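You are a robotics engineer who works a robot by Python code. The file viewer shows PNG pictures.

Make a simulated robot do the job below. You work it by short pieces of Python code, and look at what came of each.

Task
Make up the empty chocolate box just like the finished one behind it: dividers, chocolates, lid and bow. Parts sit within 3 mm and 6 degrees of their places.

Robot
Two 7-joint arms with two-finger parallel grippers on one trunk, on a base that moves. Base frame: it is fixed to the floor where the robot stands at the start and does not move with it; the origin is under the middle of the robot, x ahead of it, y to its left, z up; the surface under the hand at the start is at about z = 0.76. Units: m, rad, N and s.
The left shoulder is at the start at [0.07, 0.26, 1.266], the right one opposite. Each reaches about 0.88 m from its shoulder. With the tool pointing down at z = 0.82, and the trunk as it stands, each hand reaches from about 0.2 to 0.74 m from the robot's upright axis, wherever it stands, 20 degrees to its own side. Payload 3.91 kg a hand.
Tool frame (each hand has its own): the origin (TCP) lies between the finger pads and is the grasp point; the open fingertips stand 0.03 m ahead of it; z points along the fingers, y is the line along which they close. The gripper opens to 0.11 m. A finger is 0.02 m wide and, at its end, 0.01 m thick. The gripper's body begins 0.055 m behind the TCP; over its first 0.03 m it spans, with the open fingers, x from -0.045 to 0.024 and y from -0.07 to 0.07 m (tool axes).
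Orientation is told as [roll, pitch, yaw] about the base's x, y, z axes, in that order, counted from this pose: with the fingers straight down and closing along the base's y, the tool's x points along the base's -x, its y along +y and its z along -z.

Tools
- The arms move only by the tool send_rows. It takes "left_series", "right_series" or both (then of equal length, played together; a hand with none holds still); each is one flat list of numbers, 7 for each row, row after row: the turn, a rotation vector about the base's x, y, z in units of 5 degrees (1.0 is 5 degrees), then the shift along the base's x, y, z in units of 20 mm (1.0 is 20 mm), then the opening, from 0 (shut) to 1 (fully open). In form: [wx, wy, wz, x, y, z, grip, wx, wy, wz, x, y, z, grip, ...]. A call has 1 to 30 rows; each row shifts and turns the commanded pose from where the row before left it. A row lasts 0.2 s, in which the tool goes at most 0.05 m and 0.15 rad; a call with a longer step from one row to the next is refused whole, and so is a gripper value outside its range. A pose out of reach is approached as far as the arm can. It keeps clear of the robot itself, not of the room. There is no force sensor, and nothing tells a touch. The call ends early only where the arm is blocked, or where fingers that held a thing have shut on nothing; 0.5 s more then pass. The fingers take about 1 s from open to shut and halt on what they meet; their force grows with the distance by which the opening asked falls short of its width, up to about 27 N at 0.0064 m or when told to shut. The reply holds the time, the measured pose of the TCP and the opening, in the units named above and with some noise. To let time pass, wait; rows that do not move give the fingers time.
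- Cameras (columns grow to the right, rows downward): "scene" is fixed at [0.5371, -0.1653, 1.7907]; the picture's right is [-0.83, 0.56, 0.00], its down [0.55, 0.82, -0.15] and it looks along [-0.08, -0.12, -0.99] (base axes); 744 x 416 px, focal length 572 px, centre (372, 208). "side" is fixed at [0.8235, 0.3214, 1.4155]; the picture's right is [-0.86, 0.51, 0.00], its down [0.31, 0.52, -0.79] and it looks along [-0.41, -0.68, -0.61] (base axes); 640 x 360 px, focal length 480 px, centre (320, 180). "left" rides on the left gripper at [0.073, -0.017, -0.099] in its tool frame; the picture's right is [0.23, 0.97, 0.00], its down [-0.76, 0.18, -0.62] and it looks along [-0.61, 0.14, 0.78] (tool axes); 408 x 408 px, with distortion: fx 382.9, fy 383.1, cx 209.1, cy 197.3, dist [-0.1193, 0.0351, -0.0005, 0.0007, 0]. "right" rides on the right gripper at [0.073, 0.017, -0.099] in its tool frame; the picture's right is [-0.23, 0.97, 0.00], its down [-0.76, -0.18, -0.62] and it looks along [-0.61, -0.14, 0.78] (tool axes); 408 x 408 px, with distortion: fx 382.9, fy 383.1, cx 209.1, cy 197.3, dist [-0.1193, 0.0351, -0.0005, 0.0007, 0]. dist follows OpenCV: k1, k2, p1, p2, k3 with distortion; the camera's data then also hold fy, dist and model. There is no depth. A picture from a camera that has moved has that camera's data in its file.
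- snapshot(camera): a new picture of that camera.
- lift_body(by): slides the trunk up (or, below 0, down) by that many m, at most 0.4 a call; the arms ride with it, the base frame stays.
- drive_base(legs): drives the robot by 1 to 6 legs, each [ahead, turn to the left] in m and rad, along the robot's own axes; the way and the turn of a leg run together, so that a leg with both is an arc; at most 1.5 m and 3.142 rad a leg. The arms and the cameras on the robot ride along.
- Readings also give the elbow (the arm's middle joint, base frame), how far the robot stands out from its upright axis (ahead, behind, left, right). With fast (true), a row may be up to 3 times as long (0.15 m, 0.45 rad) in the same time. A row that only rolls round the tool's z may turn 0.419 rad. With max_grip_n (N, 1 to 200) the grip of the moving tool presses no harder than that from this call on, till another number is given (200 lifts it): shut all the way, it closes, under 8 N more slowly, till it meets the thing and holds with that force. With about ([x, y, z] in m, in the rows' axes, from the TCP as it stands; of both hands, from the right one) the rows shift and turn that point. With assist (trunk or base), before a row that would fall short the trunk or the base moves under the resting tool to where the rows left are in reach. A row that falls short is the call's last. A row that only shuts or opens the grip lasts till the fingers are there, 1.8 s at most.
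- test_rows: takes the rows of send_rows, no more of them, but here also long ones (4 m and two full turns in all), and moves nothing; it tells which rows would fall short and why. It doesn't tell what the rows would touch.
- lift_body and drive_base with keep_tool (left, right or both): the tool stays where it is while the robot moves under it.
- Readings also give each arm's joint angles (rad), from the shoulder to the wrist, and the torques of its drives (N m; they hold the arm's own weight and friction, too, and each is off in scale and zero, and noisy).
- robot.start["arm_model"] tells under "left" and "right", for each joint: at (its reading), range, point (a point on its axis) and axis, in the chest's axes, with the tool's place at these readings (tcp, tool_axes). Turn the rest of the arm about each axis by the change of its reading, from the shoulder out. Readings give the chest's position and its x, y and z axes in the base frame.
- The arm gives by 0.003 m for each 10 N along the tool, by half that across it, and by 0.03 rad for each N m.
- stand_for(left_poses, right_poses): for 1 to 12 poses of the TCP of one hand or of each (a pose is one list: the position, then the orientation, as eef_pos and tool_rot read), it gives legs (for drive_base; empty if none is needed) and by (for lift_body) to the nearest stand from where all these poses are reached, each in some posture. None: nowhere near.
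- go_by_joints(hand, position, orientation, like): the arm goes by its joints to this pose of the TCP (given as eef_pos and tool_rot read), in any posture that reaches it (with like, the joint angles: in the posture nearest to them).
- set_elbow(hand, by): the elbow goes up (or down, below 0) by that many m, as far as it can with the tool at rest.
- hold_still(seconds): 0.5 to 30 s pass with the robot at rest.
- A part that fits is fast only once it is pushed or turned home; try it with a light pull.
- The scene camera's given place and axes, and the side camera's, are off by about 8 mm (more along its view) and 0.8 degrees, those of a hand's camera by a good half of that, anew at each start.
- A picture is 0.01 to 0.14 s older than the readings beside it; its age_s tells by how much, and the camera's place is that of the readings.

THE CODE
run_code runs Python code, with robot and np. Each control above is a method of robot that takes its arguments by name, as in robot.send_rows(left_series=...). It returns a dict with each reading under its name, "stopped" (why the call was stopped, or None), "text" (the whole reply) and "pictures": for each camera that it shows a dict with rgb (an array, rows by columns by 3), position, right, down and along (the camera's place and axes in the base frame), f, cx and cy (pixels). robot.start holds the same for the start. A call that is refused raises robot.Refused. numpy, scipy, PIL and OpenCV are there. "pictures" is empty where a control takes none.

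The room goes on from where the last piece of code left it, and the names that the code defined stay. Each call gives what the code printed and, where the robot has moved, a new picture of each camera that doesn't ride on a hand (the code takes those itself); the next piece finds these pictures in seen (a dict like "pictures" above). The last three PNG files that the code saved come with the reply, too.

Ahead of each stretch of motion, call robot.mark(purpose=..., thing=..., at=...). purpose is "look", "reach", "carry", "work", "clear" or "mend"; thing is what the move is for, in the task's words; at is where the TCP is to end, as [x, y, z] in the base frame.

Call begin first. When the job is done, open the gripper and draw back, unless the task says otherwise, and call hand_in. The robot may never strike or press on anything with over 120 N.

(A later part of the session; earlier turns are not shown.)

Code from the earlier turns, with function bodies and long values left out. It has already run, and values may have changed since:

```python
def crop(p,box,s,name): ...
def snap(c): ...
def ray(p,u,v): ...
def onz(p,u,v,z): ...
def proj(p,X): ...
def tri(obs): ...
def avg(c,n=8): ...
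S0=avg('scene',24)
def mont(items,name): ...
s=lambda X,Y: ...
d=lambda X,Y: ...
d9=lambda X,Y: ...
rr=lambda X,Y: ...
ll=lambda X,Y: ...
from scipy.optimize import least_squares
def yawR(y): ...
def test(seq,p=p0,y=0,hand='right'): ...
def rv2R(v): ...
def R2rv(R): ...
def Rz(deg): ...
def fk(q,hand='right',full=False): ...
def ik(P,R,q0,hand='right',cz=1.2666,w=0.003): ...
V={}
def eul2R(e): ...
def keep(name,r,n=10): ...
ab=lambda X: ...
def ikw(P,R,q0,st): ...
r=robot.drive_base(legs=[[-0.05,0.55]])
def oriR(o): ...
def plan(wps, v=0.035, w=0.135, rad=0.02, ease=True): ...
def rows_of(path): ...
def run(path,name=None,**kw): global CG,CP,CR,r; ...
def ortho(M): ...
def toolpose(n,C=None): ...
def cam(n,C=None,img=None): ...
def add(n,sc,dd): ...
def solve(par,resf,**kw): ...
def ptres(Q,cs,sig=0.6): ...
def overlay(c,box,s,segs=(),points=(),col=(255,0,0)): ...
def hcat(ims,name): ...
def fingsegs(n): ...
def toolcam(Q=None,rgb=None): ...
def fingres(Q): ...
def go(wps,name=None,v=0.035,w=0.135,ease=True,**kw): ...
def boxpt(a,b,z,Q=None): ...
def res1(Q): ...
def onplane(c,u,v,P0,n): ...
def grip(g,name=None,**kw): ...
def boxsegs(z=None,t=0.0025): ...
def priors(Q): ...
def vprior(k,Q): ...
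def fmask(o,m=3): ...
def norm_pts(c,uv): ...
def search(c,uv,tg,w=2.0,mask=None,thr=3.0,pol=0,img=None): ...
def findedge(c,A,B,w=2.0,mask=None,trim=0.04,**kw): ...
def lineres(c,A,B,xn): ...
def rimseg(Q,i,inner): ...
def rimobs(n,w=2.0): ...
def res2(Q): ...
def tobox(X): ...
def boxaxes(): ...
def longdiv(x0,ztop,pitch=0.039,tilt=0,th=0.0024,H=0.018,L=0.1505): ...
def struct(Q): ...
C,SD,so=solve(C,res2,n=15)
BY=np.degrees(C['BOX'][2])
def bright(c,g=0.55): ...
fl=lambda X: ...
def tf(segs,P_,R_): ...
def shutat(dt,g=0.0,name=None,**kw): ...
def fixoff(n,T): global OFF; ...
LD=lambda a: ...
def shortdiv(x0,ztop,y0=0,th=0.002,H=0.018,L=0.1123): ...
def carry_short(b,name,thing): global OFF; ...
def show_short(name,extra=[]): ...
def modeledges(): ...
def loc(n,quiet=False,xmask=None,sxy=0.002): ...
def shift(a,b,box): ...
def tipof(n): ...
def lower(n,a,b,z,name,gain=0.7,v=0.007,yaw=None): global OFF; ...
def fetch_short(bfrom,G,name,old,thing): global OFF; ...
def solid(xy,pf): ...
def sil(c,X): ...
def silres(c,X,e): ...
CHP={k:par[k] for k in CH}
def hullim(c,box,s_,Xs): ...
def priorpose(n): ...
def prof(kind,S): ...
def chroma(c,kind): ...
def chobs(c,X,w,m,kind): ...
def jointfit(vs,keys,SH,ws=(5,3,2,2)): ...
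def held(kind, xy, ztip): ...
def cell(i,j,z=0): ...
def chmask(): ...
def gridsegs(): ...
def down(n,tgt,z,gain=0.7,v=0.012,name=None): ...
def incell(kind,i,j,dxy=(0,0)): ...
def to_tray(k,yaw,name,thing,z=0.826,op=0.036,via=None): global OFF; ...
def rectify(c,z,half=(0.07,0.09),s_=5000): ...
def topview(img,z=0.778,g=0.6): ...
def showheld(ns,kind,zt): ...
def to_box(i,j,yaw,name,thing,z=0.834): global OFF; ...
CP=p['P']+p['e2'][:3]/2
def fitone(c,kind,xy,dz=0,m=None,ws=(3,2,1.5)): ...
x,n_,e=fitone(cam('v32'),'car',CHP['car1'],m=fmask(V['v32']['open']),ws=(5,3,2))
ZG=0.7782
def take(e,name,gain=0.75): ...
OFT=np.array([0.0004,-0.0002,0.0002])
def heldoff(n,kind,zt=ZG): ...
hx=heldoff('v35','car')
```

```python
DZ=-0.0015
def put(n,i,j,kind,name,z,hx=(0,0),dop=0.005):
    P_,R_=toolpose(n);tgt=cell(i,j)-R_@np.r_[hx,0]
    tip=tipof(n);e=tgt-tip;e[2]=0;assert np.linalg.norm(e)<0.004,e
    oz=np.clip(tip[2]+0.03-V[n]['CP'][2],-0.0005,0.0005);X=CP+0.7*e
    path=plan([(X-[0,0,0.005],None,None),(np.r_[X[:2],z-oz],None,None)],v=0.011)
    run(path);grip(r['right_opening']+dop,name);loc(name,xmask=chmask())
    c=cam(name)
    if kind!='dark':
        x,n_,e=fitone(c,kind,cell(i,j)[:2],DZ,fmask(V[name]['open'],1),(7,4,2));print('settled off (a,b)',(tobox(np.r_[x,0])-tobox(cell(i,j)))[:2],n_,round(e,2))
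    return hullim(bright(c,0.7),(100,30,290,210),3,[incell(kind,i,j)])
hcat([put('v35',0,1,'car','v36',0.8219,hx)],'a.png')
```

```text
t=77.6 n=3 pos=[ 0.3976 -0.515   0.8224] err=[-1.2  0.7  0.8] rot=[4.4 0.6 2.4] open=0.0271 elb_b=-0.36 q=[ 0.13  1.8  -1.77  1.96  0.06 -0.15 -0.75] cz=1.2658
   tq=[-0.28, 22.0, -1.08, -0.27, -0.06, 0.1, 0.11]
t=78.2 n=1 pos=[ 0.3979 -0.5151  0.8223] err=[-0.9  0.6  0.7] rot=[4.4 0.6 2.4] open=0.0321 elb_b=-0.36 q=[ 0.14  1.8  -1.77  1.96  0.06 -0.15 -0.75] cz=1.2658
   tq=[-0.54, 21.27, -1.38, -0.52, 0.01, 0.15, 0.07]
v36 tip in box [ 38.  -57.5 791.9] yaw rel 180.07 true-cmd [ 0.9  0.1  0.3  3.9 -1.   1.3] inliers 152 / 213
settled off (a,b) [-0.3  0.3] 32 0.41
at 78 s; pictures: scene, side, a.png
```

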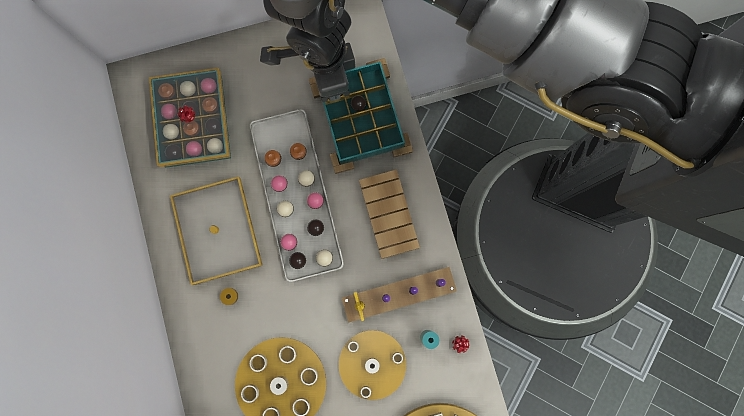

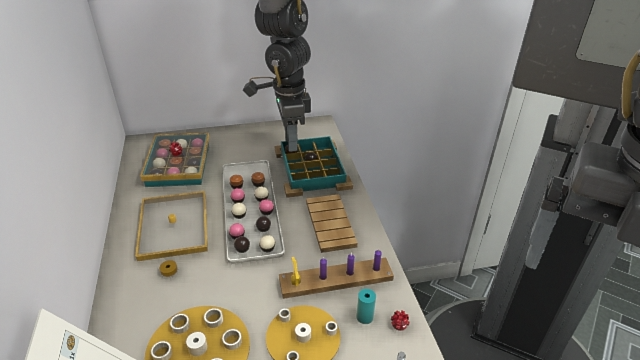

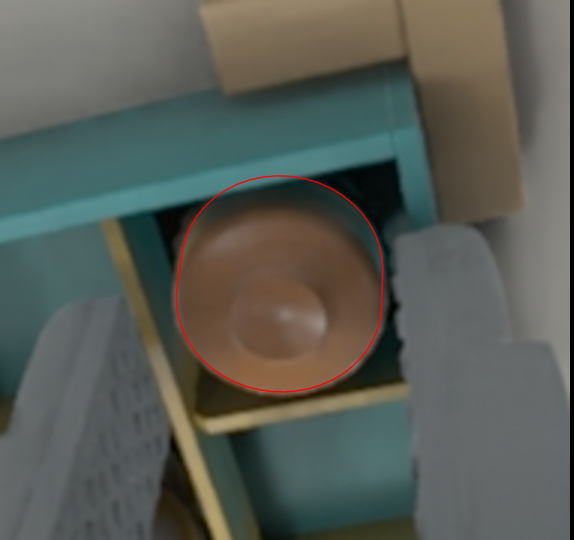

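```python
cS=cam('S',img=S0)
for k in ['car2','car3','pink1','pink2','pink3','white1','white2','white3','dark2','dark3']:
    print(k,np.round((fitone(cS,k[:-1],CHP[k],ws=(2,1.5))[0]-CHP[k])*1000,1),end=' ')
print()
ZG=0.7778
NAME={'white':'white chocolate','pink':'pink chocolate','dark':'dark chocolate','car':'caramel chocolate'}
def pick(k,yaw):
    kind=k[:-1];n=k+'_a'
    to_tray(k,yaw,n,NAME[kind],z=ZG+0.03)
    if kind!='dark':
        x=heldoff(n,kind,ZG);assert abs(x[0])<0.004 and abs(x[1])<0.003
    grip(0.0,k+'_g');assert 0.0262<r['right_opening']<0.0295
pick('white2',BY+180)
robot.mark(purpose='carry',thing='white chocolate',at=fl(cell(2,1,0.812)))
run(plan([(CP+[0,0,0.018],None,None)],v=0.016),'white2_l')
hcat([im[:,40:480] for im in showheld(['white2_a','white2_g','white2_l'],'white',ZG)],'a.png')
```

```text
car2 [ 0.4 -1.4] car3 [ 0.3 -1.4] pink1 [ 0.5 -0.8] pink2 [ 0.3 -0.3] pink3 [ 0.3 -0.9] white1 [ 0.3 -0.6] white2 [ 0.7 -0.5] white3 [ 0.9 -0.3] dark2 [0.9 0.2] dark3 [ 0.2 -0. ] 
t=80.7 n=10 pos=[ 0.5898 -0.3797  0.8067] err=[ 0.8  0.6 -0.9] rot=[2.5 1.3 2.4] open=0.0362 elb_b=-0.33 q=[ 0.34  1.51 -1.04  1.74 -0.88 -0.16 -0.54] cz=1.2658
   tq=[9.26, 20.57, 3.81, 0.09, 0.13, 0.1, 0.11]
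in hand [ 0.1 -0.2] 34
t=81.9 n=1 pos=[ 0.5896 -0.3796  0.8071] err=[ 0.6  0.7 -0.5] rot=[1.3 3.8 2.5] open=0.0281 elb_b=-0.33 q=[ 0.34  1.51 -1.04  1.74 -0.88 -0.16 -0.54] cz=1.2658
   tq=[10.31, 20.55, 3.94, -0.18, 0.06, 0.12, 0.04]
t=82.8 n=3 pos=[ 0.5885 -0.3797  0.8256] err=[-0.5  0.6 -0. ] rot=[0.6 1.9 2.5] open=0.0281 elb_b=-0.33 q=[ 0.35  1.55 -1.03  1.78 -0.91 -0.15 -0.52] cz=1.2658
   tq=[10.24, 19.86, 4.19, -0.26, -0.07, 0.2, 0.04]
at 83 s; pictures: scene, side, a.png
```

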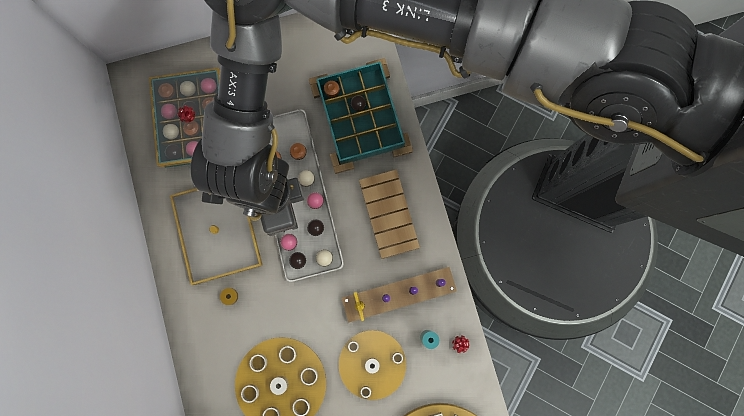

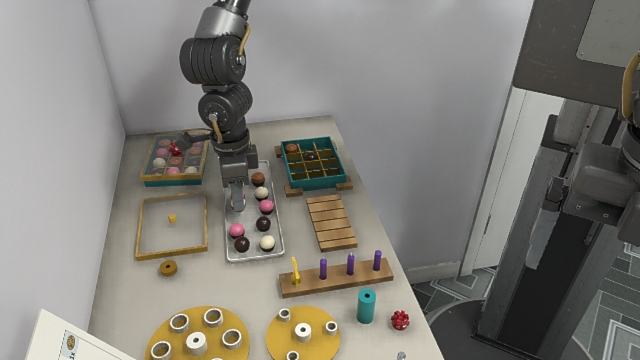

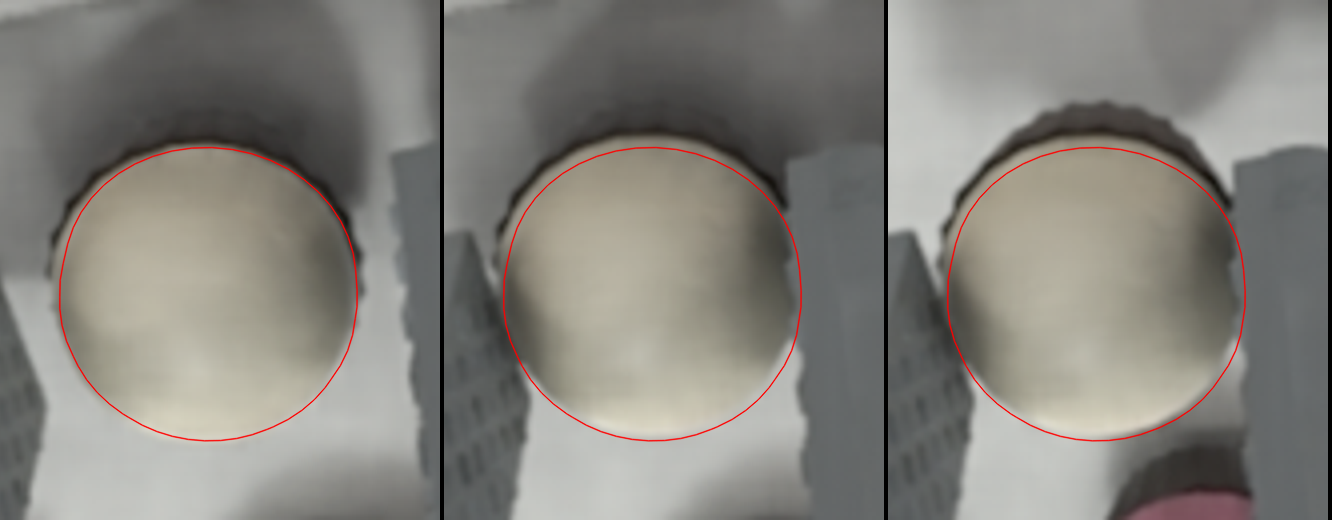

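```python
def place(k,i,j,yaw,z):
    kind=k[:-1];o0=r['right_opening']
    to_box(i,j,yaw,k+'_h',NAME[kind]);assert abs(r['right_opening']-o0)<0.0008
    hx=heldoff(k+'_h',kind,ZG) if kind!='dark' else np.zeros(2)
    hx=np.array([np.clip(hx[0],-0.003,0.003),0])
    im=put(k+'_h',i,j,kind,k+'_p',z,hx)
    hcat(showheld([k+'_h'],kind,ZG)+[im],'a.png')
place('white2',2,1,BY+180,0.8121)
```

```text
t=85.2 n=9 pos=[ 0.4237 -0.4417  0.8337] err=[ 0.   1.2 -0.1] rot=[1.3 3.8 2.5] open=0.0281 elb_b=-0.36 q=[ 0.21  1.81 -1.57  2.13 -0.22 -0.31 -0.63] cz=1.2657
   tq=[2.2, 20.51, 0.28, 0.42, -0.08, 0.2, 0.12]
white2_h tip in box [ 38.1  20.1 804. ] yaw rel 180.17 true-cmd [1.  0.9 0.2 2.5 2.6 3. ] inliers 247 / 315
in hand [0.9 0. ] 24
t=86.1 n=3 pos=[ 0.4232 -0.4429  0.8123] err=[0.2 0.5 0.4] rot=[1.3 3.8 2.5] open=0.0281 elb_b=-0.36 q=[ 0.2   1.75 -1.59  2.07 -0.19 -0.32 -0.64] cz=1.2657
   tq=[1.0, 20.33, 0.12, 0.84, 0.14, 0.17, 0.0]
t=86.7 n=1 pos=[ 0.4229 -0.443   0.8125] err=[-0.1  0.4  0.6] rot=[-0.6 -1.9  2.5] open=0.0331 elb_b=-0.36 q=[ 0.2   1.75 -1.59  2.08 -0.19 -0.32 -0.64] cz=1.2657
   tq=[2.45, 19.68, 0.07, 0.46, -0.05, 0.2, 0.07]
white2_p tip in box [ 37.6  19.  782.1] yaw rel 180.13 true-cmd [ 0.8  0.6  0.2  0.1 -2.   2.3] inliers 200 / 265
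settled off (a,b) [-0.9  0. ] 32 0.71
at 87 s; pictures: scene, side, a.png
```

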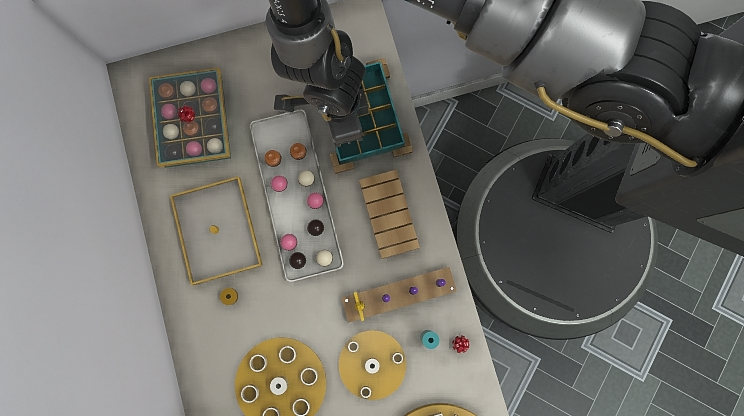

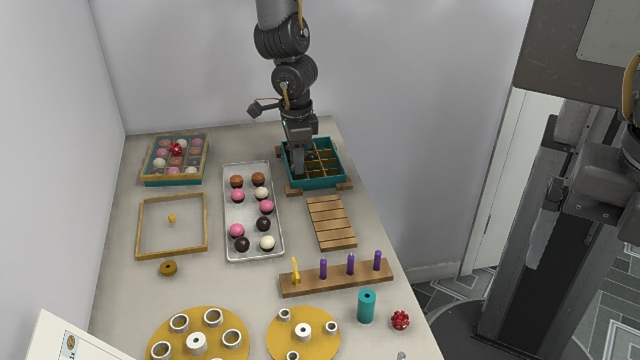

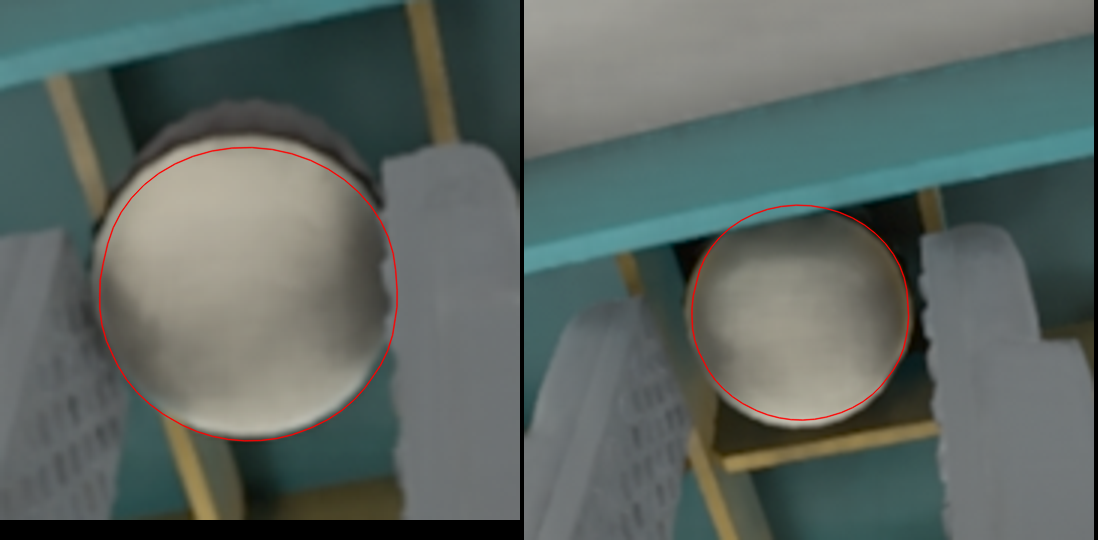

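```python
OFB=np.array([0.0009,0.0004,0.0002])
pick('pink1',BY+180)
place('pink1',1,1,BY+180,0.8182)
```

```text
t=88.8 n=8 pos=[ 0.5708 -0.4232  0.807 ] err=[-2.2  0.9 -0.6] rot=[ 1.9 -0.6  2.5] open=0.0361 elb_b=-0.34 q=[ 0.32  1.6  -1.18  1.74 -0.72 -0.1  -0.6 ] cz=1.2657
   tq=[7.14, 21.2, 3.09, -0.47, 0.16, 0.05, 0.08]
in hand [1.2 0.7] 38
t=90.2 n=1 pos=[ 0.571  -0.4233  0.8075] err=[-2.   0.8 -0.1] rot=[ 1.9 -0.6  2.5] open=0.028 elb_b=-0.34 q=[ 0.32  1.6  -1.18  1.74 -0.72 -0.1  -0.6 ] cz=1.2657
   tq=[7.8, 20.7, 3.38, -1.27, -0.11, 0.12, -0.02]
t=92.7 n=10 pos=[ 0.4094 -0.4778  0.8336] err=[-2.   1.8 -0.2] rot=[ 1.9 -0.6  2.5] open=0.028 elb_b=-0.37 q=[ 0.24  1.83 -1.72  2.06 -0.09 -0.23 -0.71] cz=1.2666
   tq=[0.63, 20.46, -0.24, -0.13, -0.07, 0.18, 0.09]
pink1_h tip in box [ 37.3 -19.3 803.5] yaw rel 180.18 true-cmd [-0.1  0.4 -0.3  1.3 -1.   3.1] inliers 256 / 313
in hand [ 0.7 -0. ] 25
t=93.7 n=3 pos=[ 0.4115 -0.4797  0.8166] err=[-0.1 -0.2 -1.9] rot=[ 1.9 -0.6  2.5] open=0.028 elb_b=-0.37 q=[ 0.23  1.79 -1.72  2.03 -0.08 -0.24 -0.71] cz=1.2666
   tq=[0.99, 20.46, -0.07, -0.07, -0.06, 0.07, 0.11]
t=94.5 n=1 pos=[ 0.4113 -0.4793  0.8171] err=[-0.3  0.2 -1.4] rot=[ 1.9 -0.6  2.5] open=0.0327 elb_b=-0.37 q=[ 0.23  1.79 -1.72  2.03 -0.08 -0.24 -0.71] cz=1.2666
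   tq=[0.68, 20.16, -0.36, -0.04, -0.03, 0.09, 0.05]
pink1_p tip in box [ 37.9 -18.6 788.4] yaw rel 180.14 true-cmd [ 0.5  0.8 -0.1  2.4 -0.9  2.4] inliers 222 / 259
settled off (a,b) [-0.4  0.6] 35 0.52
at 95 s; pictures: scene, side, a.png
```

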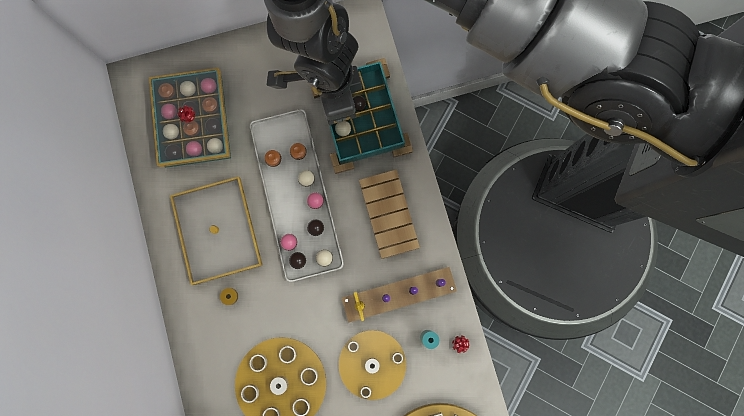

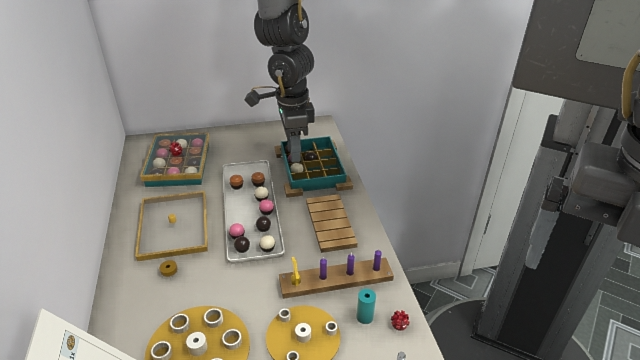

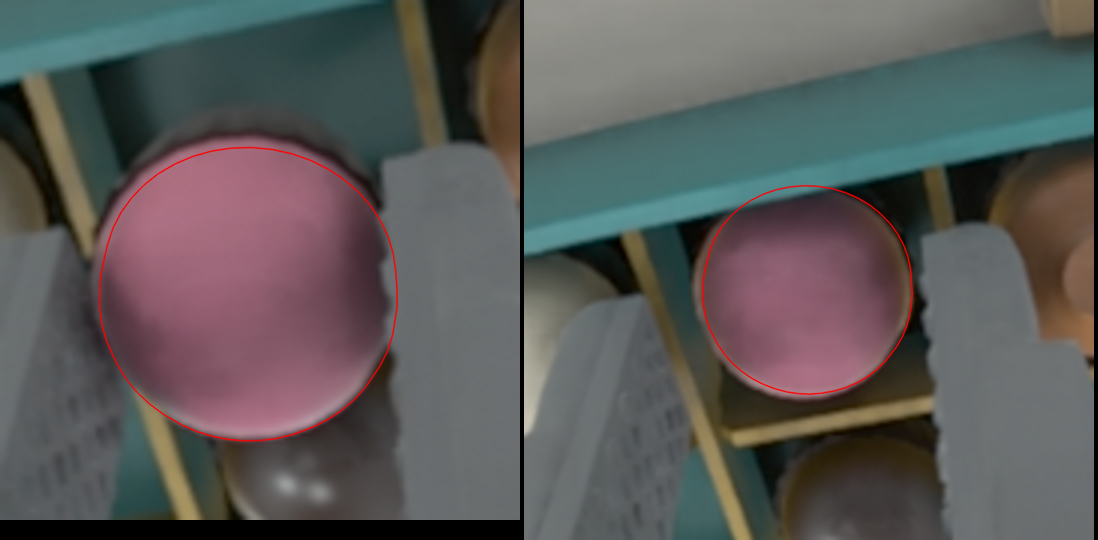

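```python
CHP['dark2']=CHP['dark2']+[0.0004,0.0005]
pick('dark2',BY+180)
hcat(showheld(['dark2_a','dark2_g'],'dark',ZG)+showheld(['v25'],'dark',0.7788),'a.png')
```

```text
t=97.0 n=10 pos=[ 0.5632 -0.3225  0.8082] err=[-0.1 -0.5  0.6] rot=[ 1.9 -0.6  2.5] open=0.0359 elb_b=-0.32 q=[ 0.45  1.45 -1.1   1.9  -0.97 -0.3  -0.37] cz=1.2666
   tq=[10.43, 18.36, 4.05, 1.04, 0.17, 0.06, 0.12]
t=98.0 n=1 pos=[ 0.5642 -0.3218  0.8068] err=[ 0.9  0.2 -0.8] rot=[ 4.1 -0.3  2.4] open=0.0272 elb_b=-0.32 q=[ 0.45  1.45 -1.11  1.9  -0.97 -0.3  -0.37] cz=1.2666
   tq=[11.16, 17.28, 4.09, 0.27, 0.04, 0.18, -0.03]
at 98 s; pictures: scene, side, a.png
```

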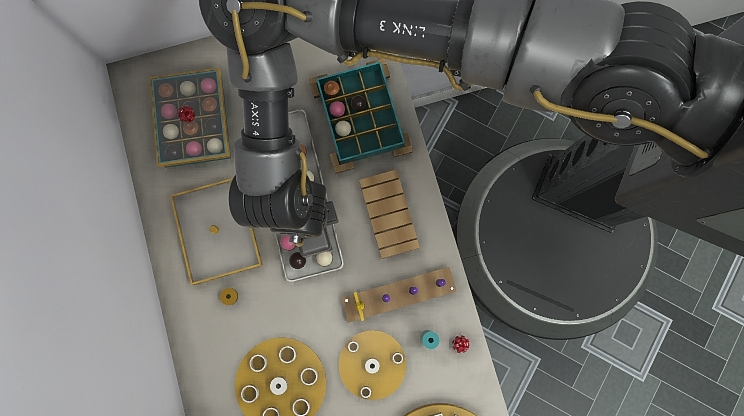

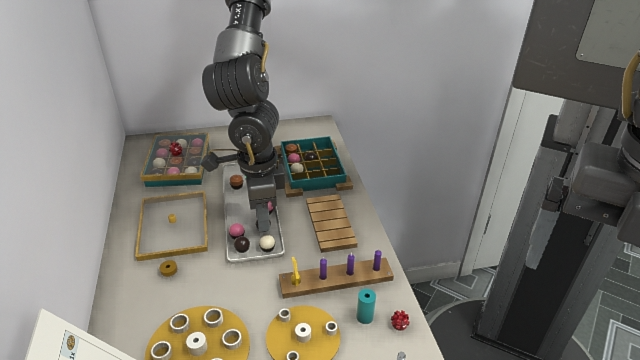

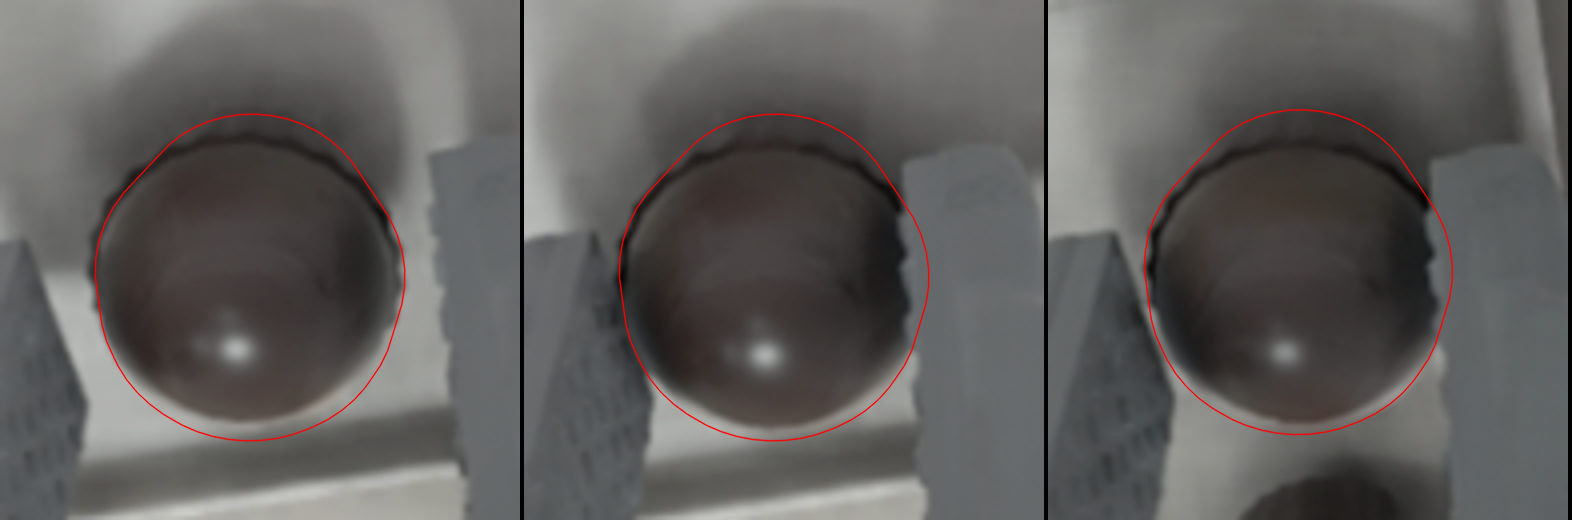

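```python
def place(k,i,j,yaw,z):
    kind=k[:-1];o0=r['right_opening']
    to_box(i,j,yaw,k+'_h',NAME[kind]);assert abs(r['right_opening']-o0)<0.0012
    hx=heldoff(k+'_h',kind,ZG) if kind!='dark' else np.zeros(2)
    hx=np.array([np.clip(hx[0]-0.0005,-0.003,0.003),0])
    im=put(k+'_h',i,j,kind,k+'_p',z,hx)
    hcat(showheld([k+'_h'],kind,ZG)+[im],'a.png')
OFB=np.array([0.0005,0.0004,0.0001])
place('dark2',2,-1,BY+180,0.8121)
```

```text
t=100.8 n=12 pos=[ 0.3508 -0.4175  0.8344] err=[-0.6  1.4  0.5] rot=[ 4.1 -0.3  3.4] open=0.027 elb_b=-0.37 q=[ 0.21  1.77 -1.82  2.28  0.04 -0.52 -0.76] cz=1.2673
   tq=[-1.13, 18.69, -1.52, 1.99, 0.11, 0.11, -0.03]
dark2_h tip in box [-38.5  18.8 804. ] yaw rel 180.32 true-cmd [ 0.2  0.1  0.1  3.4 -0.2  5.6] inliers 182 / 234
t=101.7 n=3 pos=[ 0.3517 -0.4184  0.8118] err=[-0.2  0.5 -0.2] rot=[ 4.1 -0.3  2.4] open=0.027 elb_b=-0.37 q=[ 0.21  1.7  -1.82  2.23  0.05 -0.52 -0.75] cz=1.2673
   tq=[-0.86, 19.43, -1.17, 1.9, 0.16, 0.14, 0.0]
t=102.3 n=1 pos=[ 0.3519 -0.4187  0.8117] err=[-0.   0.2 -0.3] rot=[ 4.1 -0.3  2.4] open=0.0326 elb_b=-0.37 q=[ 0.21  1.7  -1.82  2.23  0.05 -0.52 -0.75] cz=1.2673
   tq=[0.08, 18.84, -1.19, 2.16, 0.02, 0.15, 0.07]
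dark2_p tip in box [-38.1  16.4 781.4] yaw rel 180.14 true-cmd [-0.7 -2.4 -0.6  2.9 -0.4  2.5] inliers 142 / 165
at 102 s; pictures: scene, side, a.png
```

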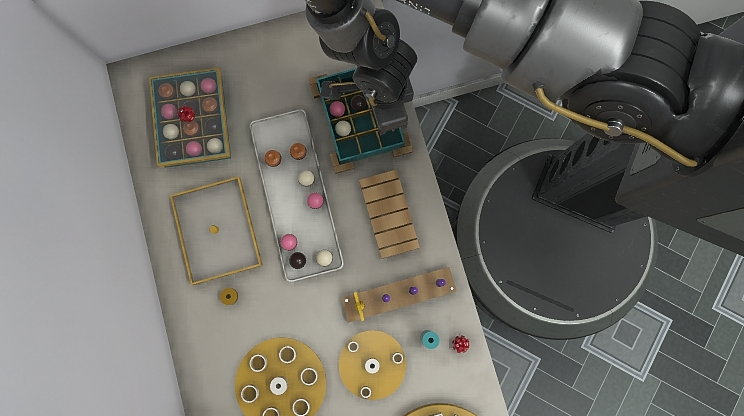

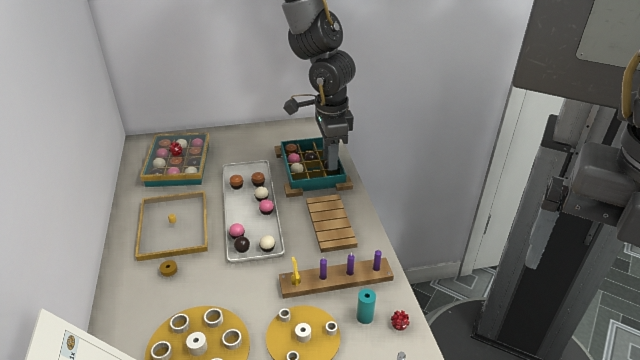

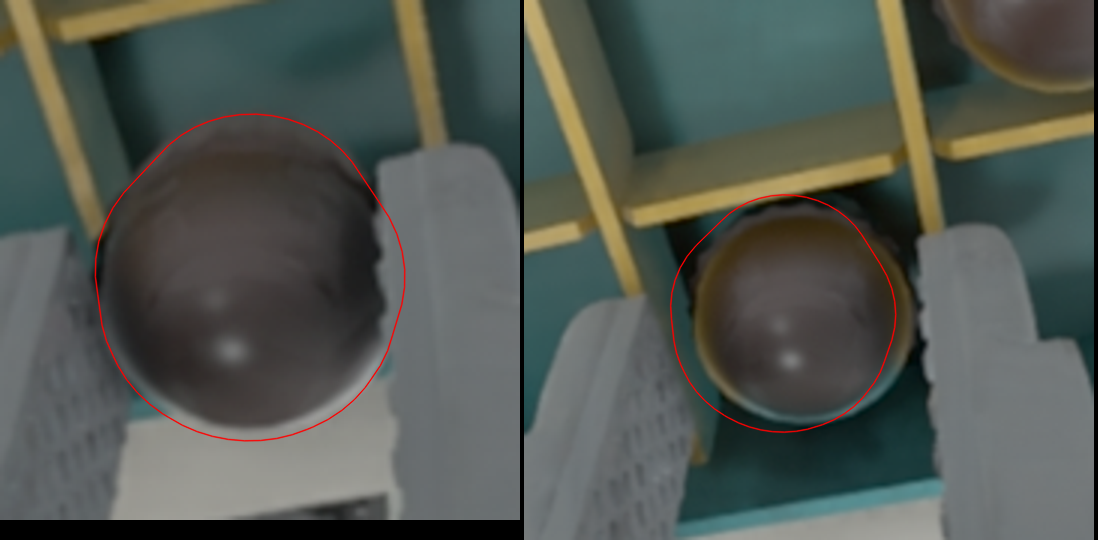

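```python
def modeledges2():
    E=[]
    for i in range(4):
        e=[rimseg(C,i,inn) for inn in(0,1)];E+=[(*e[0],e[1][0]-e[0][0],0),(*e[1],e[0][0]-e[1][0],0)]
    D=modeledges()[8:]
    for i in range(0,len(D),2):E+=[(*D[i],D[i+1][0]-D[i][0],1),(*D[i+1],D[i][0]-D[i+1][0],1)]
    return E
def loc(n,quiet=False,xmask=None,sxy=0.002):
    Q=dict(C);Q[n]=np.zeros(6);vprior(n,Q);p=V[n]
    x0=least_squares(lambda x:np.concatenate(vprior(n,{**Q,n:x})),np.zeros(6),x_scale=0.001).x
    sg=np.array([sxy,sxy,0.0005,0.001,0.001,0.003]);E=modeledges2();m=fmask(p['open']);im=p['rgb'].astype(float);ch=[im[...,1]-im[...,0],im[...,0]]
    if xmask is not None:m=m|xmask
    def fit(x,ws):
        for w in ws:
            Q[n]=x;c=cam(n,Q);eo=[]
            for A,B,ins,k in E:
                pol=-np.sign(np.cross(B-A,ins)[2])
                uv=findedge(c,A,B,w,m,pol=pol,img=ch[k])
                if len(uv)>=3:eo.append((A,B,norm_pts(c,uv)))
            if not eo:return 0,x0,0
            def f(x):
                Q[n]=x;c=cam(n,Q);return np.concatenate([(x-x0)/sg]+[np.arctan(lineres(c,A,B,xn))/0.8 for A,B,xn in eo])
            so=least_squares(f,x,x_scale=0.001,max_nfev=10);x=so.x
        return int((np.abs(so.fun[6:])<0.7).sum()),x,len(so.fun)-6
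    res=[fit(x0+np.r_[dx,dy,0,0,0,0],(4,2)) for dx,dy in[(0,0),(0.0015,0.0015),(-0.0015,0.0015),(0.0015,-0.0015),(-0.0015,-0.0015)]]
    k,x,tot=fit(max(res,key=lambda t:t[0])[1],(1.5,));C[n]=x;P_,R_=toolpose(n)
    yw=np.degrees(np.arctan2(-R_[1,0],-R_[0,0])-C['BOX'][2])
    if not quiet:print(n,'tip in box',tobox(P_+R_[:,2]*0.03),'yaw rel %.2f'%yw,'true-cmd',np.round((C[n]-p['e3'])*1000,1),'inliers',k,'/',tot)
    return P_,R_
C['O']=np.array([0.0003,0.0003,0.0001,0.001,-0.0005,0])
for n in['dark2_h','dark2_p','pink1_h']:loc(n,xmask=chmask())
assert abs(tobox(tipof('dark2_p'))[1]-19.1)<1
pick('car3',BY+180)
place('car3',1,-1,BY+180,0.8175)
```

```text
dark2_h tip in box [-38.5  18.8 804. ] yaw rel 180.32 true-cmd [ 0.2  0.1  0.1  3.3 -0.3  5.5] inliers 181 / 235
dark2_p tip in box [-38.4  19.6 780.9] yaw rel 180.21 true-cmd [ 0.   0.8 -1.   2.4  0.1  3.6] inliers 142 / 168
pink1_h tip in box [ 37.2 -19.4 803.5] yaw rel 180.19 true-cmd [-0.2  0.4 -0.3  1.6 -1.1  3.4] inliers 225 / 309
t=104.4 n=8 pos=[ 0.512  -0.4521  0.8075] err=[-0.8  1.4 -0.1] rot=[4.7 1.6 2.4] open=0.0362 elb_b=-0.36 q=[ 0.3   1.7  -1.41  1.85 -0.47 -0.13 -0.61] cz=1.2677
   tq=[4.24, 21.46, 1.65, -0.39, 0.14, 0.06, 0.15]
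in hand [1.5 0.4] 37
t=105.9 n=1 pos=[ 0.512  -0.4525  0.8079] err=[-0.8  1.   0.3] rot=[ 1.6 -1.6  2.5] open=0.0275 elb_b=-0.35 q=[ 0.3   1.7  -1.41  1.85 -0.47 -0.13 -0.61] cz=1.2677
   tq=[4.26, 21.16, 1.45, -0.1, 0.22, 0.11, 0.06]
t=108.4 n=10 pos=[ 0.3372 -0.4535  0.8351] err=[-2.   1.6  1.2] rot=[ 1.6 -1.6  2.5] open=0.0274 elb_b=-0.37 q=[ 0.25  1.79 -1.97  2.22  0.16 -0.43 -0.85] cz=1.2648
   tq=[-1.75, 19.04, -1.45, 0.97, -0.01, 0.18, 0.09]
car3_h tip in box [-40.  -18.7 804.9] yaw rel 180.17 true-cmd [-1.   1.3  1.   1.2 -1.5  3. ] inliers 165 / 257
in hand [1.5 0.2] 24
t=109.3 n=3 pos=[ 0.3379 -0.4543  0.8184] err=[-1.7  1.3  1.4] rot=[ 1.6 -1.6  2.5] open=0.0274 elb_b=-0.37 q=[ 0.25  1.75 -1.98  2.18  0.17 -0.43 -0.84] cz=1.2648
   tq=[-2.05, 19.46, -1.97, 1.52, 0.06, 0.06, 0.04]
t=109.9 n=1 pos=[ 0.3383 -0.4552  0.818 ] err=[-1.3  0.4  1. ] rot=[ 1.6 -1.6  2.5] open=0.0328 elb_b=-0.37 q=[ 0.25  1.74 -1.98  2.18  0.17 -0.43 -0.84] cz=1.2648
   tq=[-2.07, 19.24, -1.85, 1.29, 0.01, 0.15, 0.04]
car3_p tip in box [-38.9 -18.7 787.6] yaw rel 180.07 true-cmd [-0.4  1.3  0.6  2.6 -1.9  1.3] inliers 173 / 255
settled off (a,b) [0.4 0.6] 40 0.41
at 110 s; pictures: scene, side, a.png
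```

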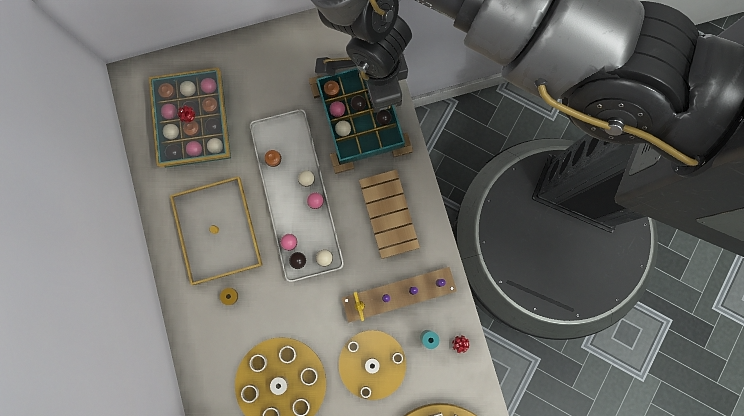

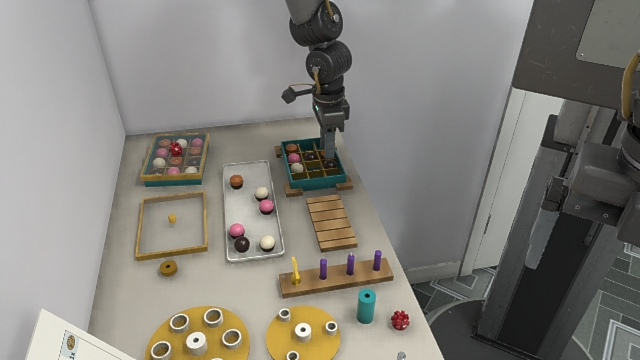

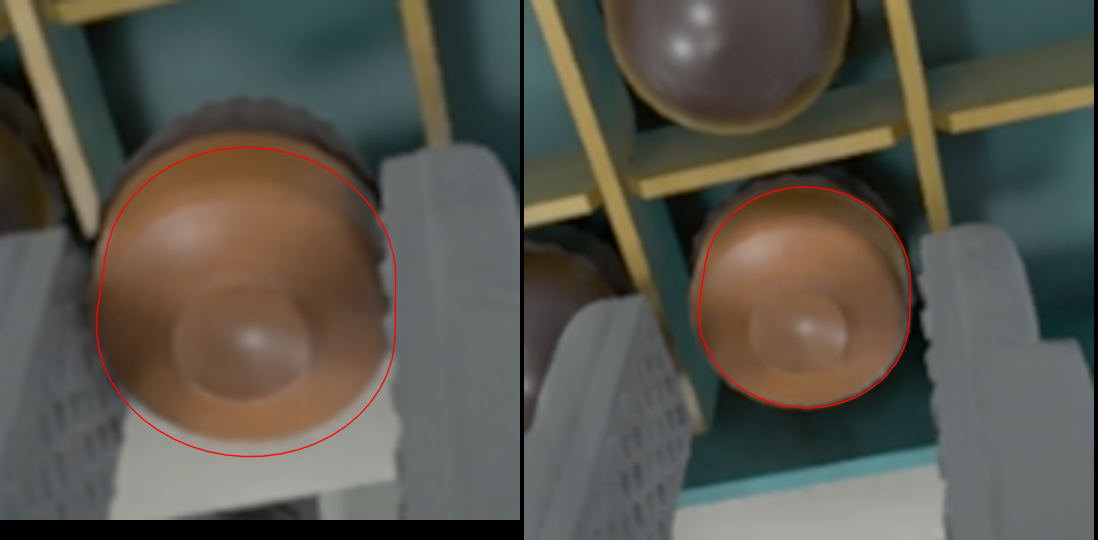

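```python
OFT=np.array([-0.0004,0.0006,0.0003]);OFB=np.array([-0.0003,0.0009,0.0004]);C['O'][:3]=[-0.0003,0.0008,0.0003]
pick('car2',BY+135)
place('car2',2,0,BY+135,0.8122)
```

```text
t=112.4 n=10 pos=[ 0.5569 -0.4684  0.8074] err=[-1.   0.9 -0.1] rot=[-3.1 -0.4 -4.2] open=0.0356 elb_b=-0.35 q=[ 0.4   1.66 -1.38  1.7  -0.59 -0.03  0.13] cz=1.2648
   tq=[5.73, 21.38, 2.52, -0.99, 0.12, 0.06, 0.0]
in hand [0.6 0.2] 37
t=113.6 n=1 pos=[ 0.5569 -0.4685  0.8075] err=[-1.   0.8 -0. ] rot=[-3.1 -0.4 -4.2] open=0.0271 elb_b=-0.35 q=[ 0.4   1.66 -1.38  1.7  -0.59 -0.03  0.13] cz=1.2648
   tq=[6.75, 21.61, 2.9, -1.13, -0.02, 0.13, 0.02]
t=116.1 n=10 pos=[ 0.386  -0.4305  0.8349] err=[-2.5  1.2  1.3] rot=[-3.1 -0.4 -4.2] open=0.0271 elb_b=-0.37 q=[ 0.37  1.8  -1.8   2.21 -0.17 -0.42  0.11] cz=1.2663
   tq=[-0.28, 18.24, -0.03, 1.53, 0.01, 0.07, 0.09]
car2_h tip in box [  0.3  18.3 804.3] yaw rel 134.89 true-cmd [-0.3  0.1  0.7 -3.2 -0.8 -2. ] inliers 235 / 310
in hand [0.5 0. ] 21
t=117.1 n=3 pos=[ 0.3868 -0.4304  0.8116] err=[-1.7  0.7 -0.1] rot=[-3.6  0.5 -4.2] open=0.0271 elb_b=-0.37 q=[ 0.36  1.74 -1.82  2.16 -0.13 -0.43  0.11] cz=1.2663
   tq=[-0.06, 18.87, -0.71, 1.34, 0.09, 0.19, -0.01]
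t=117.7 n=1 pos=[ 0.3871 -0.4302  0.8118] err=[-1.4  0.9  0.1] rot=[ 1.3 -2.7 -4.2] open=0.0322 elb_b=-0.37 q=[ 0.36  1.74 -1.82  2.16 -0.12 -0.43  0.1 ] cz=1.2663
   tq=[0.85, 18.03, -0.28, 0.85, -0.04, 0.06, 0.12]
car2_p tip in box [  0.   19.3 782.2] yaw rel 134.87 true-cmd [-0.3  0.5  0.5  0.1 -2.6 -2.2] inliers 181 / 273
settled off (a,b) [0.5 0.9] 38 0.36
at 118 s; pictures: scene, side, a.png
```

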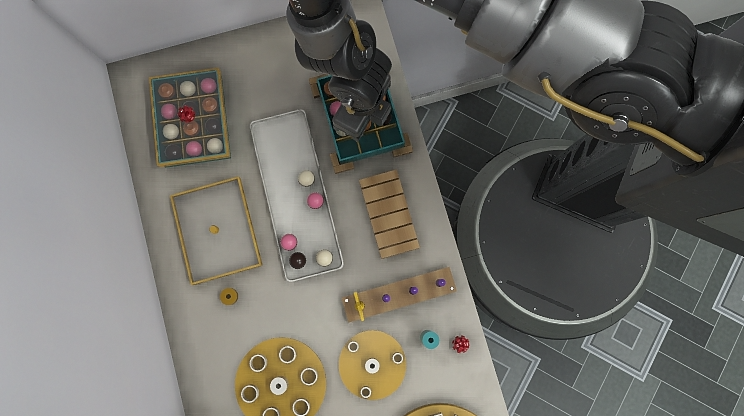

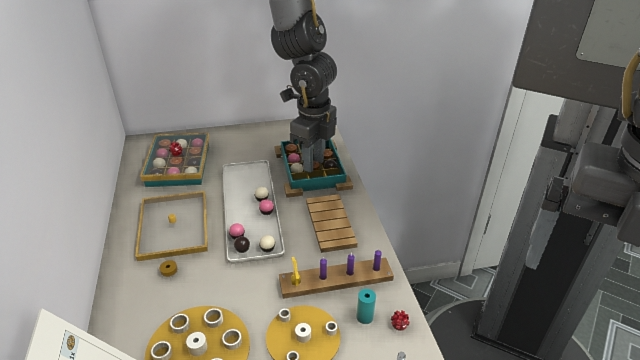

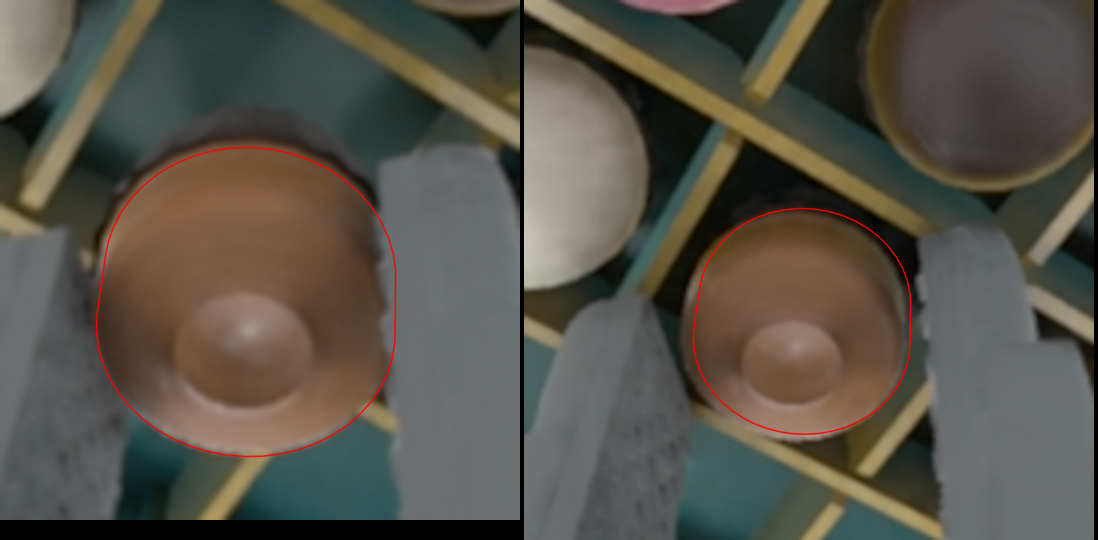

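```python
print(tri([(cam('v24'),706/3,97/3),(cam('S'),*s(486,295)[1:]),(cam('v2'),593/3,218/3),(cam('v0'),439/2.5,340/2.5),(cam('D'),*d(415,221)[1:])]))
for n,u,v in[('v4',600/3,104/3),('v7',200/3,497/3),('v29',(1000-704)/3+90,493/3),('S',*s(785,600)[1:])]:
    print(n,[tobox(onz(cam(n),u,v,z))[:2] for z in(0.768,0.772,0.776)])
```

```text
(array([ 0.5563, -0.5482,  0.773 ]), [0.0009508715223890239, 0.0013264712408077208, 0.0009623158114707315, 0.0008111073397814156, 0.00041262026601047465])
v4 [array([97.9, 97.8]), array([99. , 97.5]), array([100. ,  97.2])]
v7 [array([95.7, 24. ]), array([93.3, 21.8]), array([90.9, 19.6])]
v29 [array([95.8,  2.2]), array([98.3,  1.4]), array([100.9,   0.5])]
S [array([101.7, 133.4]), array([101.5, 134.1]), array([101.4, 134.8])]
at 118 s; pictures: none, as the robot has not moved
```

```python
pick('pink2',BY+90)
place('pink2',3,0,BY+90,0.8122)
```

```text
t=120.2 n=10 pos=[ 0.5365 -0.3604  0.809 ] err=[-1.4  2.9  1.5] rot=[ 0.9 -0.3  1.2] open=0.036 elb_b=-0.34 q=[ 0.52  1.56 -1.35  1.94 -0.78 -0.28  1.14] cz=1.2661
   tq=[8.16, 17.76, 3.24, 0.86, 0.13, 0.13, 0.0]
in hand [-0.1 -0.6] 40
t=121.2 n=1 pos=[ 0.5366 -0.3604  0.8086] err=[-1.3  2.9  1.1] rot=[ 0.9 -0.3  1.2] open=0.0278 elb_b=-0.34 q=[ 0.52  1.56 -1.35  1.94 -0.78 -0.28  1.14] cz=1.2661
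   tq=[7.99, 17.5, 3.34, 0.66, -0.04, 0.12, 0.05]
t=123.5 n=9 pos=[ 0.3985 -0.394   0.836 ] err=[-2.3  1.3  2.4] rot=[-0.9  0.3  3.2] open=0.0278 elb_b=-0.37 q=[ 0.44  1.76 -1.73  2.27 -0.32 -0.5   1.  ] cz=1.2662
   tq=[1.52, 18.09, 0.7, 1.96, -0.12, 0.16, 0.09]
pink2_h tip in box [ -0.9  57.5 804.8] yaw rel 90.27 true-cmd [-1.2  1.2  1.2 -1.1 -0.5  4.7] inliers 165 / 205
in hand [-0.3  0.1] 25
t=124.7 n=3 pos=[ 0.3997 -0.3957  0.8124] err=[-1.5  0.3  0.7] rot=[ 0.9 -0.3  1.2] open=0.0278 elb_b=-0.37 q=[ 0.42  1.7  -1.75  2.21 -0.28 -0.5   0.99] cz=1.2662
   tq=[0.97, 17.21, -0.12, 1.96, 0.09, 0.09, -0.01]
t=125.2 n=1 pos=[ 0.4002 -0.3957  0.812 ] err=[-1.   0.3  0.3] rot=[ 0.9 -0.3  1.2] open=0.0324 elb_b=-0.36 q=[ 0.42  1.7  -1.75  2.21 -0.28 -0.5   0.99] cz=1.2662
   tq=[1.23, 17.49, 0.28, 1.96, 0.04, 0.08, -0.01]
pink2_p tip in box [  0.1  57.3 781. ] yaw rel 90.19 true-cmd [-0.7  1.4 -0.7  1.8 -0.6  3.3] inliers 139 / 157
settled off (a,b) [ 0.  -0.2] 40 0.42
at 125 s; pictures: scene, side, a.png
```

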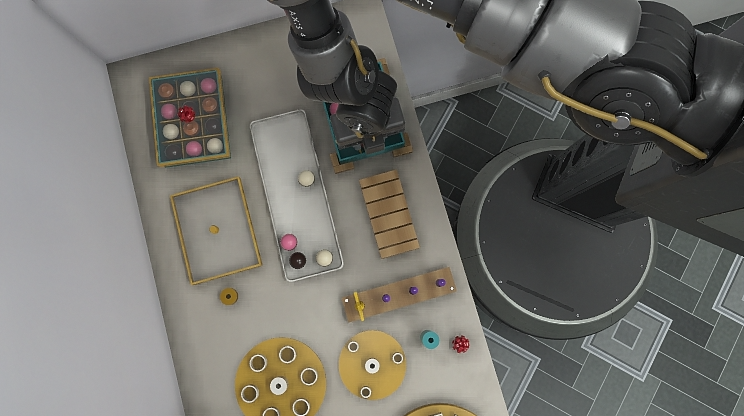

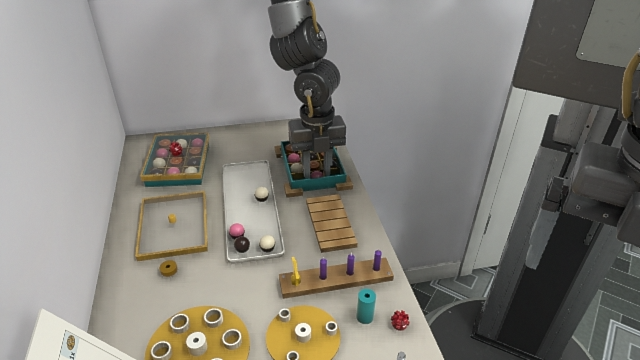

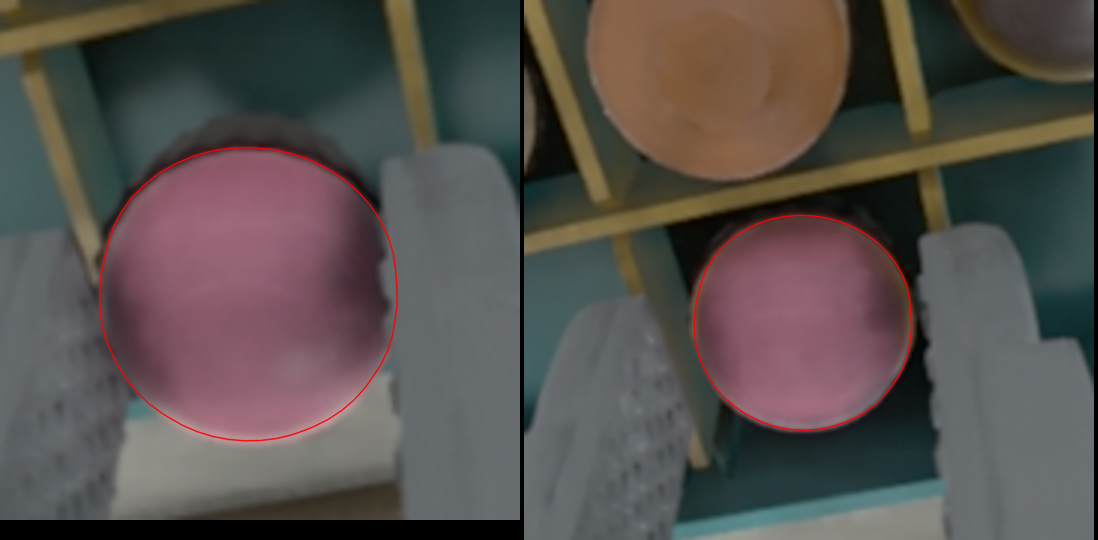

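```python
OFT=np.array([-0.0007,0.0010,0.0005]);OFB=np.array([-0.0008,0.0011,0.0005])
pick('white1',BY+90)
place('white1',0,0,BY+90,0.8182)
```

```text
t=127.1 n=7 pos=[ 0.5274 -0.4038  0.8086] err=[-1.6  2.   1.3] rot=[ 0.9 -0.3  1.2] open=0.0355 elb_b=-0.35 q=[ 0.52  1.63 -1.45  1.91 -0.65 -0.21  1.04] cz=1.2662
   tq=[6.25, 19.03, 2.71, -0.74, 0.06, 0.2, -0.02]
in hand [ 0.8 -0.6] 32
t=128.3 n=1 pos=[ 0.5262 -0.4052  0.8079] err=[-2.8  0.6  0.6] rot=[ 0.9 -0.3  1.2] open=0.0276 elb_b=-0.35 q=[ 0.51  1.63 -1.45  1.9  -0.65 -0.21  1.04] cz=1.2662
   tq=[5.77, 18.04, 2.67, 0.19, 0.03, 0.1, 0.06]
t=131.0 n=11 pos=[ 0.3627 -0.5052  0.8339] err=[-1.8 -0.7  0.4] rot=[2.2 0.3 1.2] open=0.0276 elb_b=-0.39 q=[ 0.44  1.85 -2.07  2.06  0.04 -0.23  0.73] cz=1.2662
   tq=[-2.72, 18.91, -1.07, -0.16, 0.0, 0.03, 0.09]
white1_h tip in box [  0.4 -58.2 803.4] yaw rel 90.18 true-cmd [-0.6  0.2 -0.1  1.7 -0.3  3.2] inliers 214 / 269
in hand [-0.4  0.2] 24
t=132.0 n=3 pos=[ 0.3619 -0.5033  0.8192] err=[-2.3  1.1  0.9] rot=[2.2 0.3 1.2] open=0.0276 elb_b=-0.38 q=[ 0.44  1.81 -2.09  2.03  0.08 -0.24  0.74] cz=1.2662
   tq=[-3.78, 19.1, -1.55, -0.15, 0.08, 0.06, 0.08]
t=132.8 n=1 pos=[ 0.3624 -0.5034  0.8195] err=[-1.8  1.   1.2] rot=[2.2 0.3 1.2] open=0.0325 elb_b=-0.38 q=[ 0.44  1.81 -2.09  2.03  0.07 -0.24  0.74] cz=1.2662
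   tq=[-2.69, 18.34, -1.56, -0.04, 0.03, 0.21, 0.13]
white1_p tip in box [ -0.2 -58.2 789. ] yaw rel 90.16 true-cmd [-0.9  0.4  0.7  0.9  0.9  2.8] inliers 168 / 210
settled off (a,b) [-0.3  0.5] 34 0.63
at 133 s; pictures: scene, side, a.png
```

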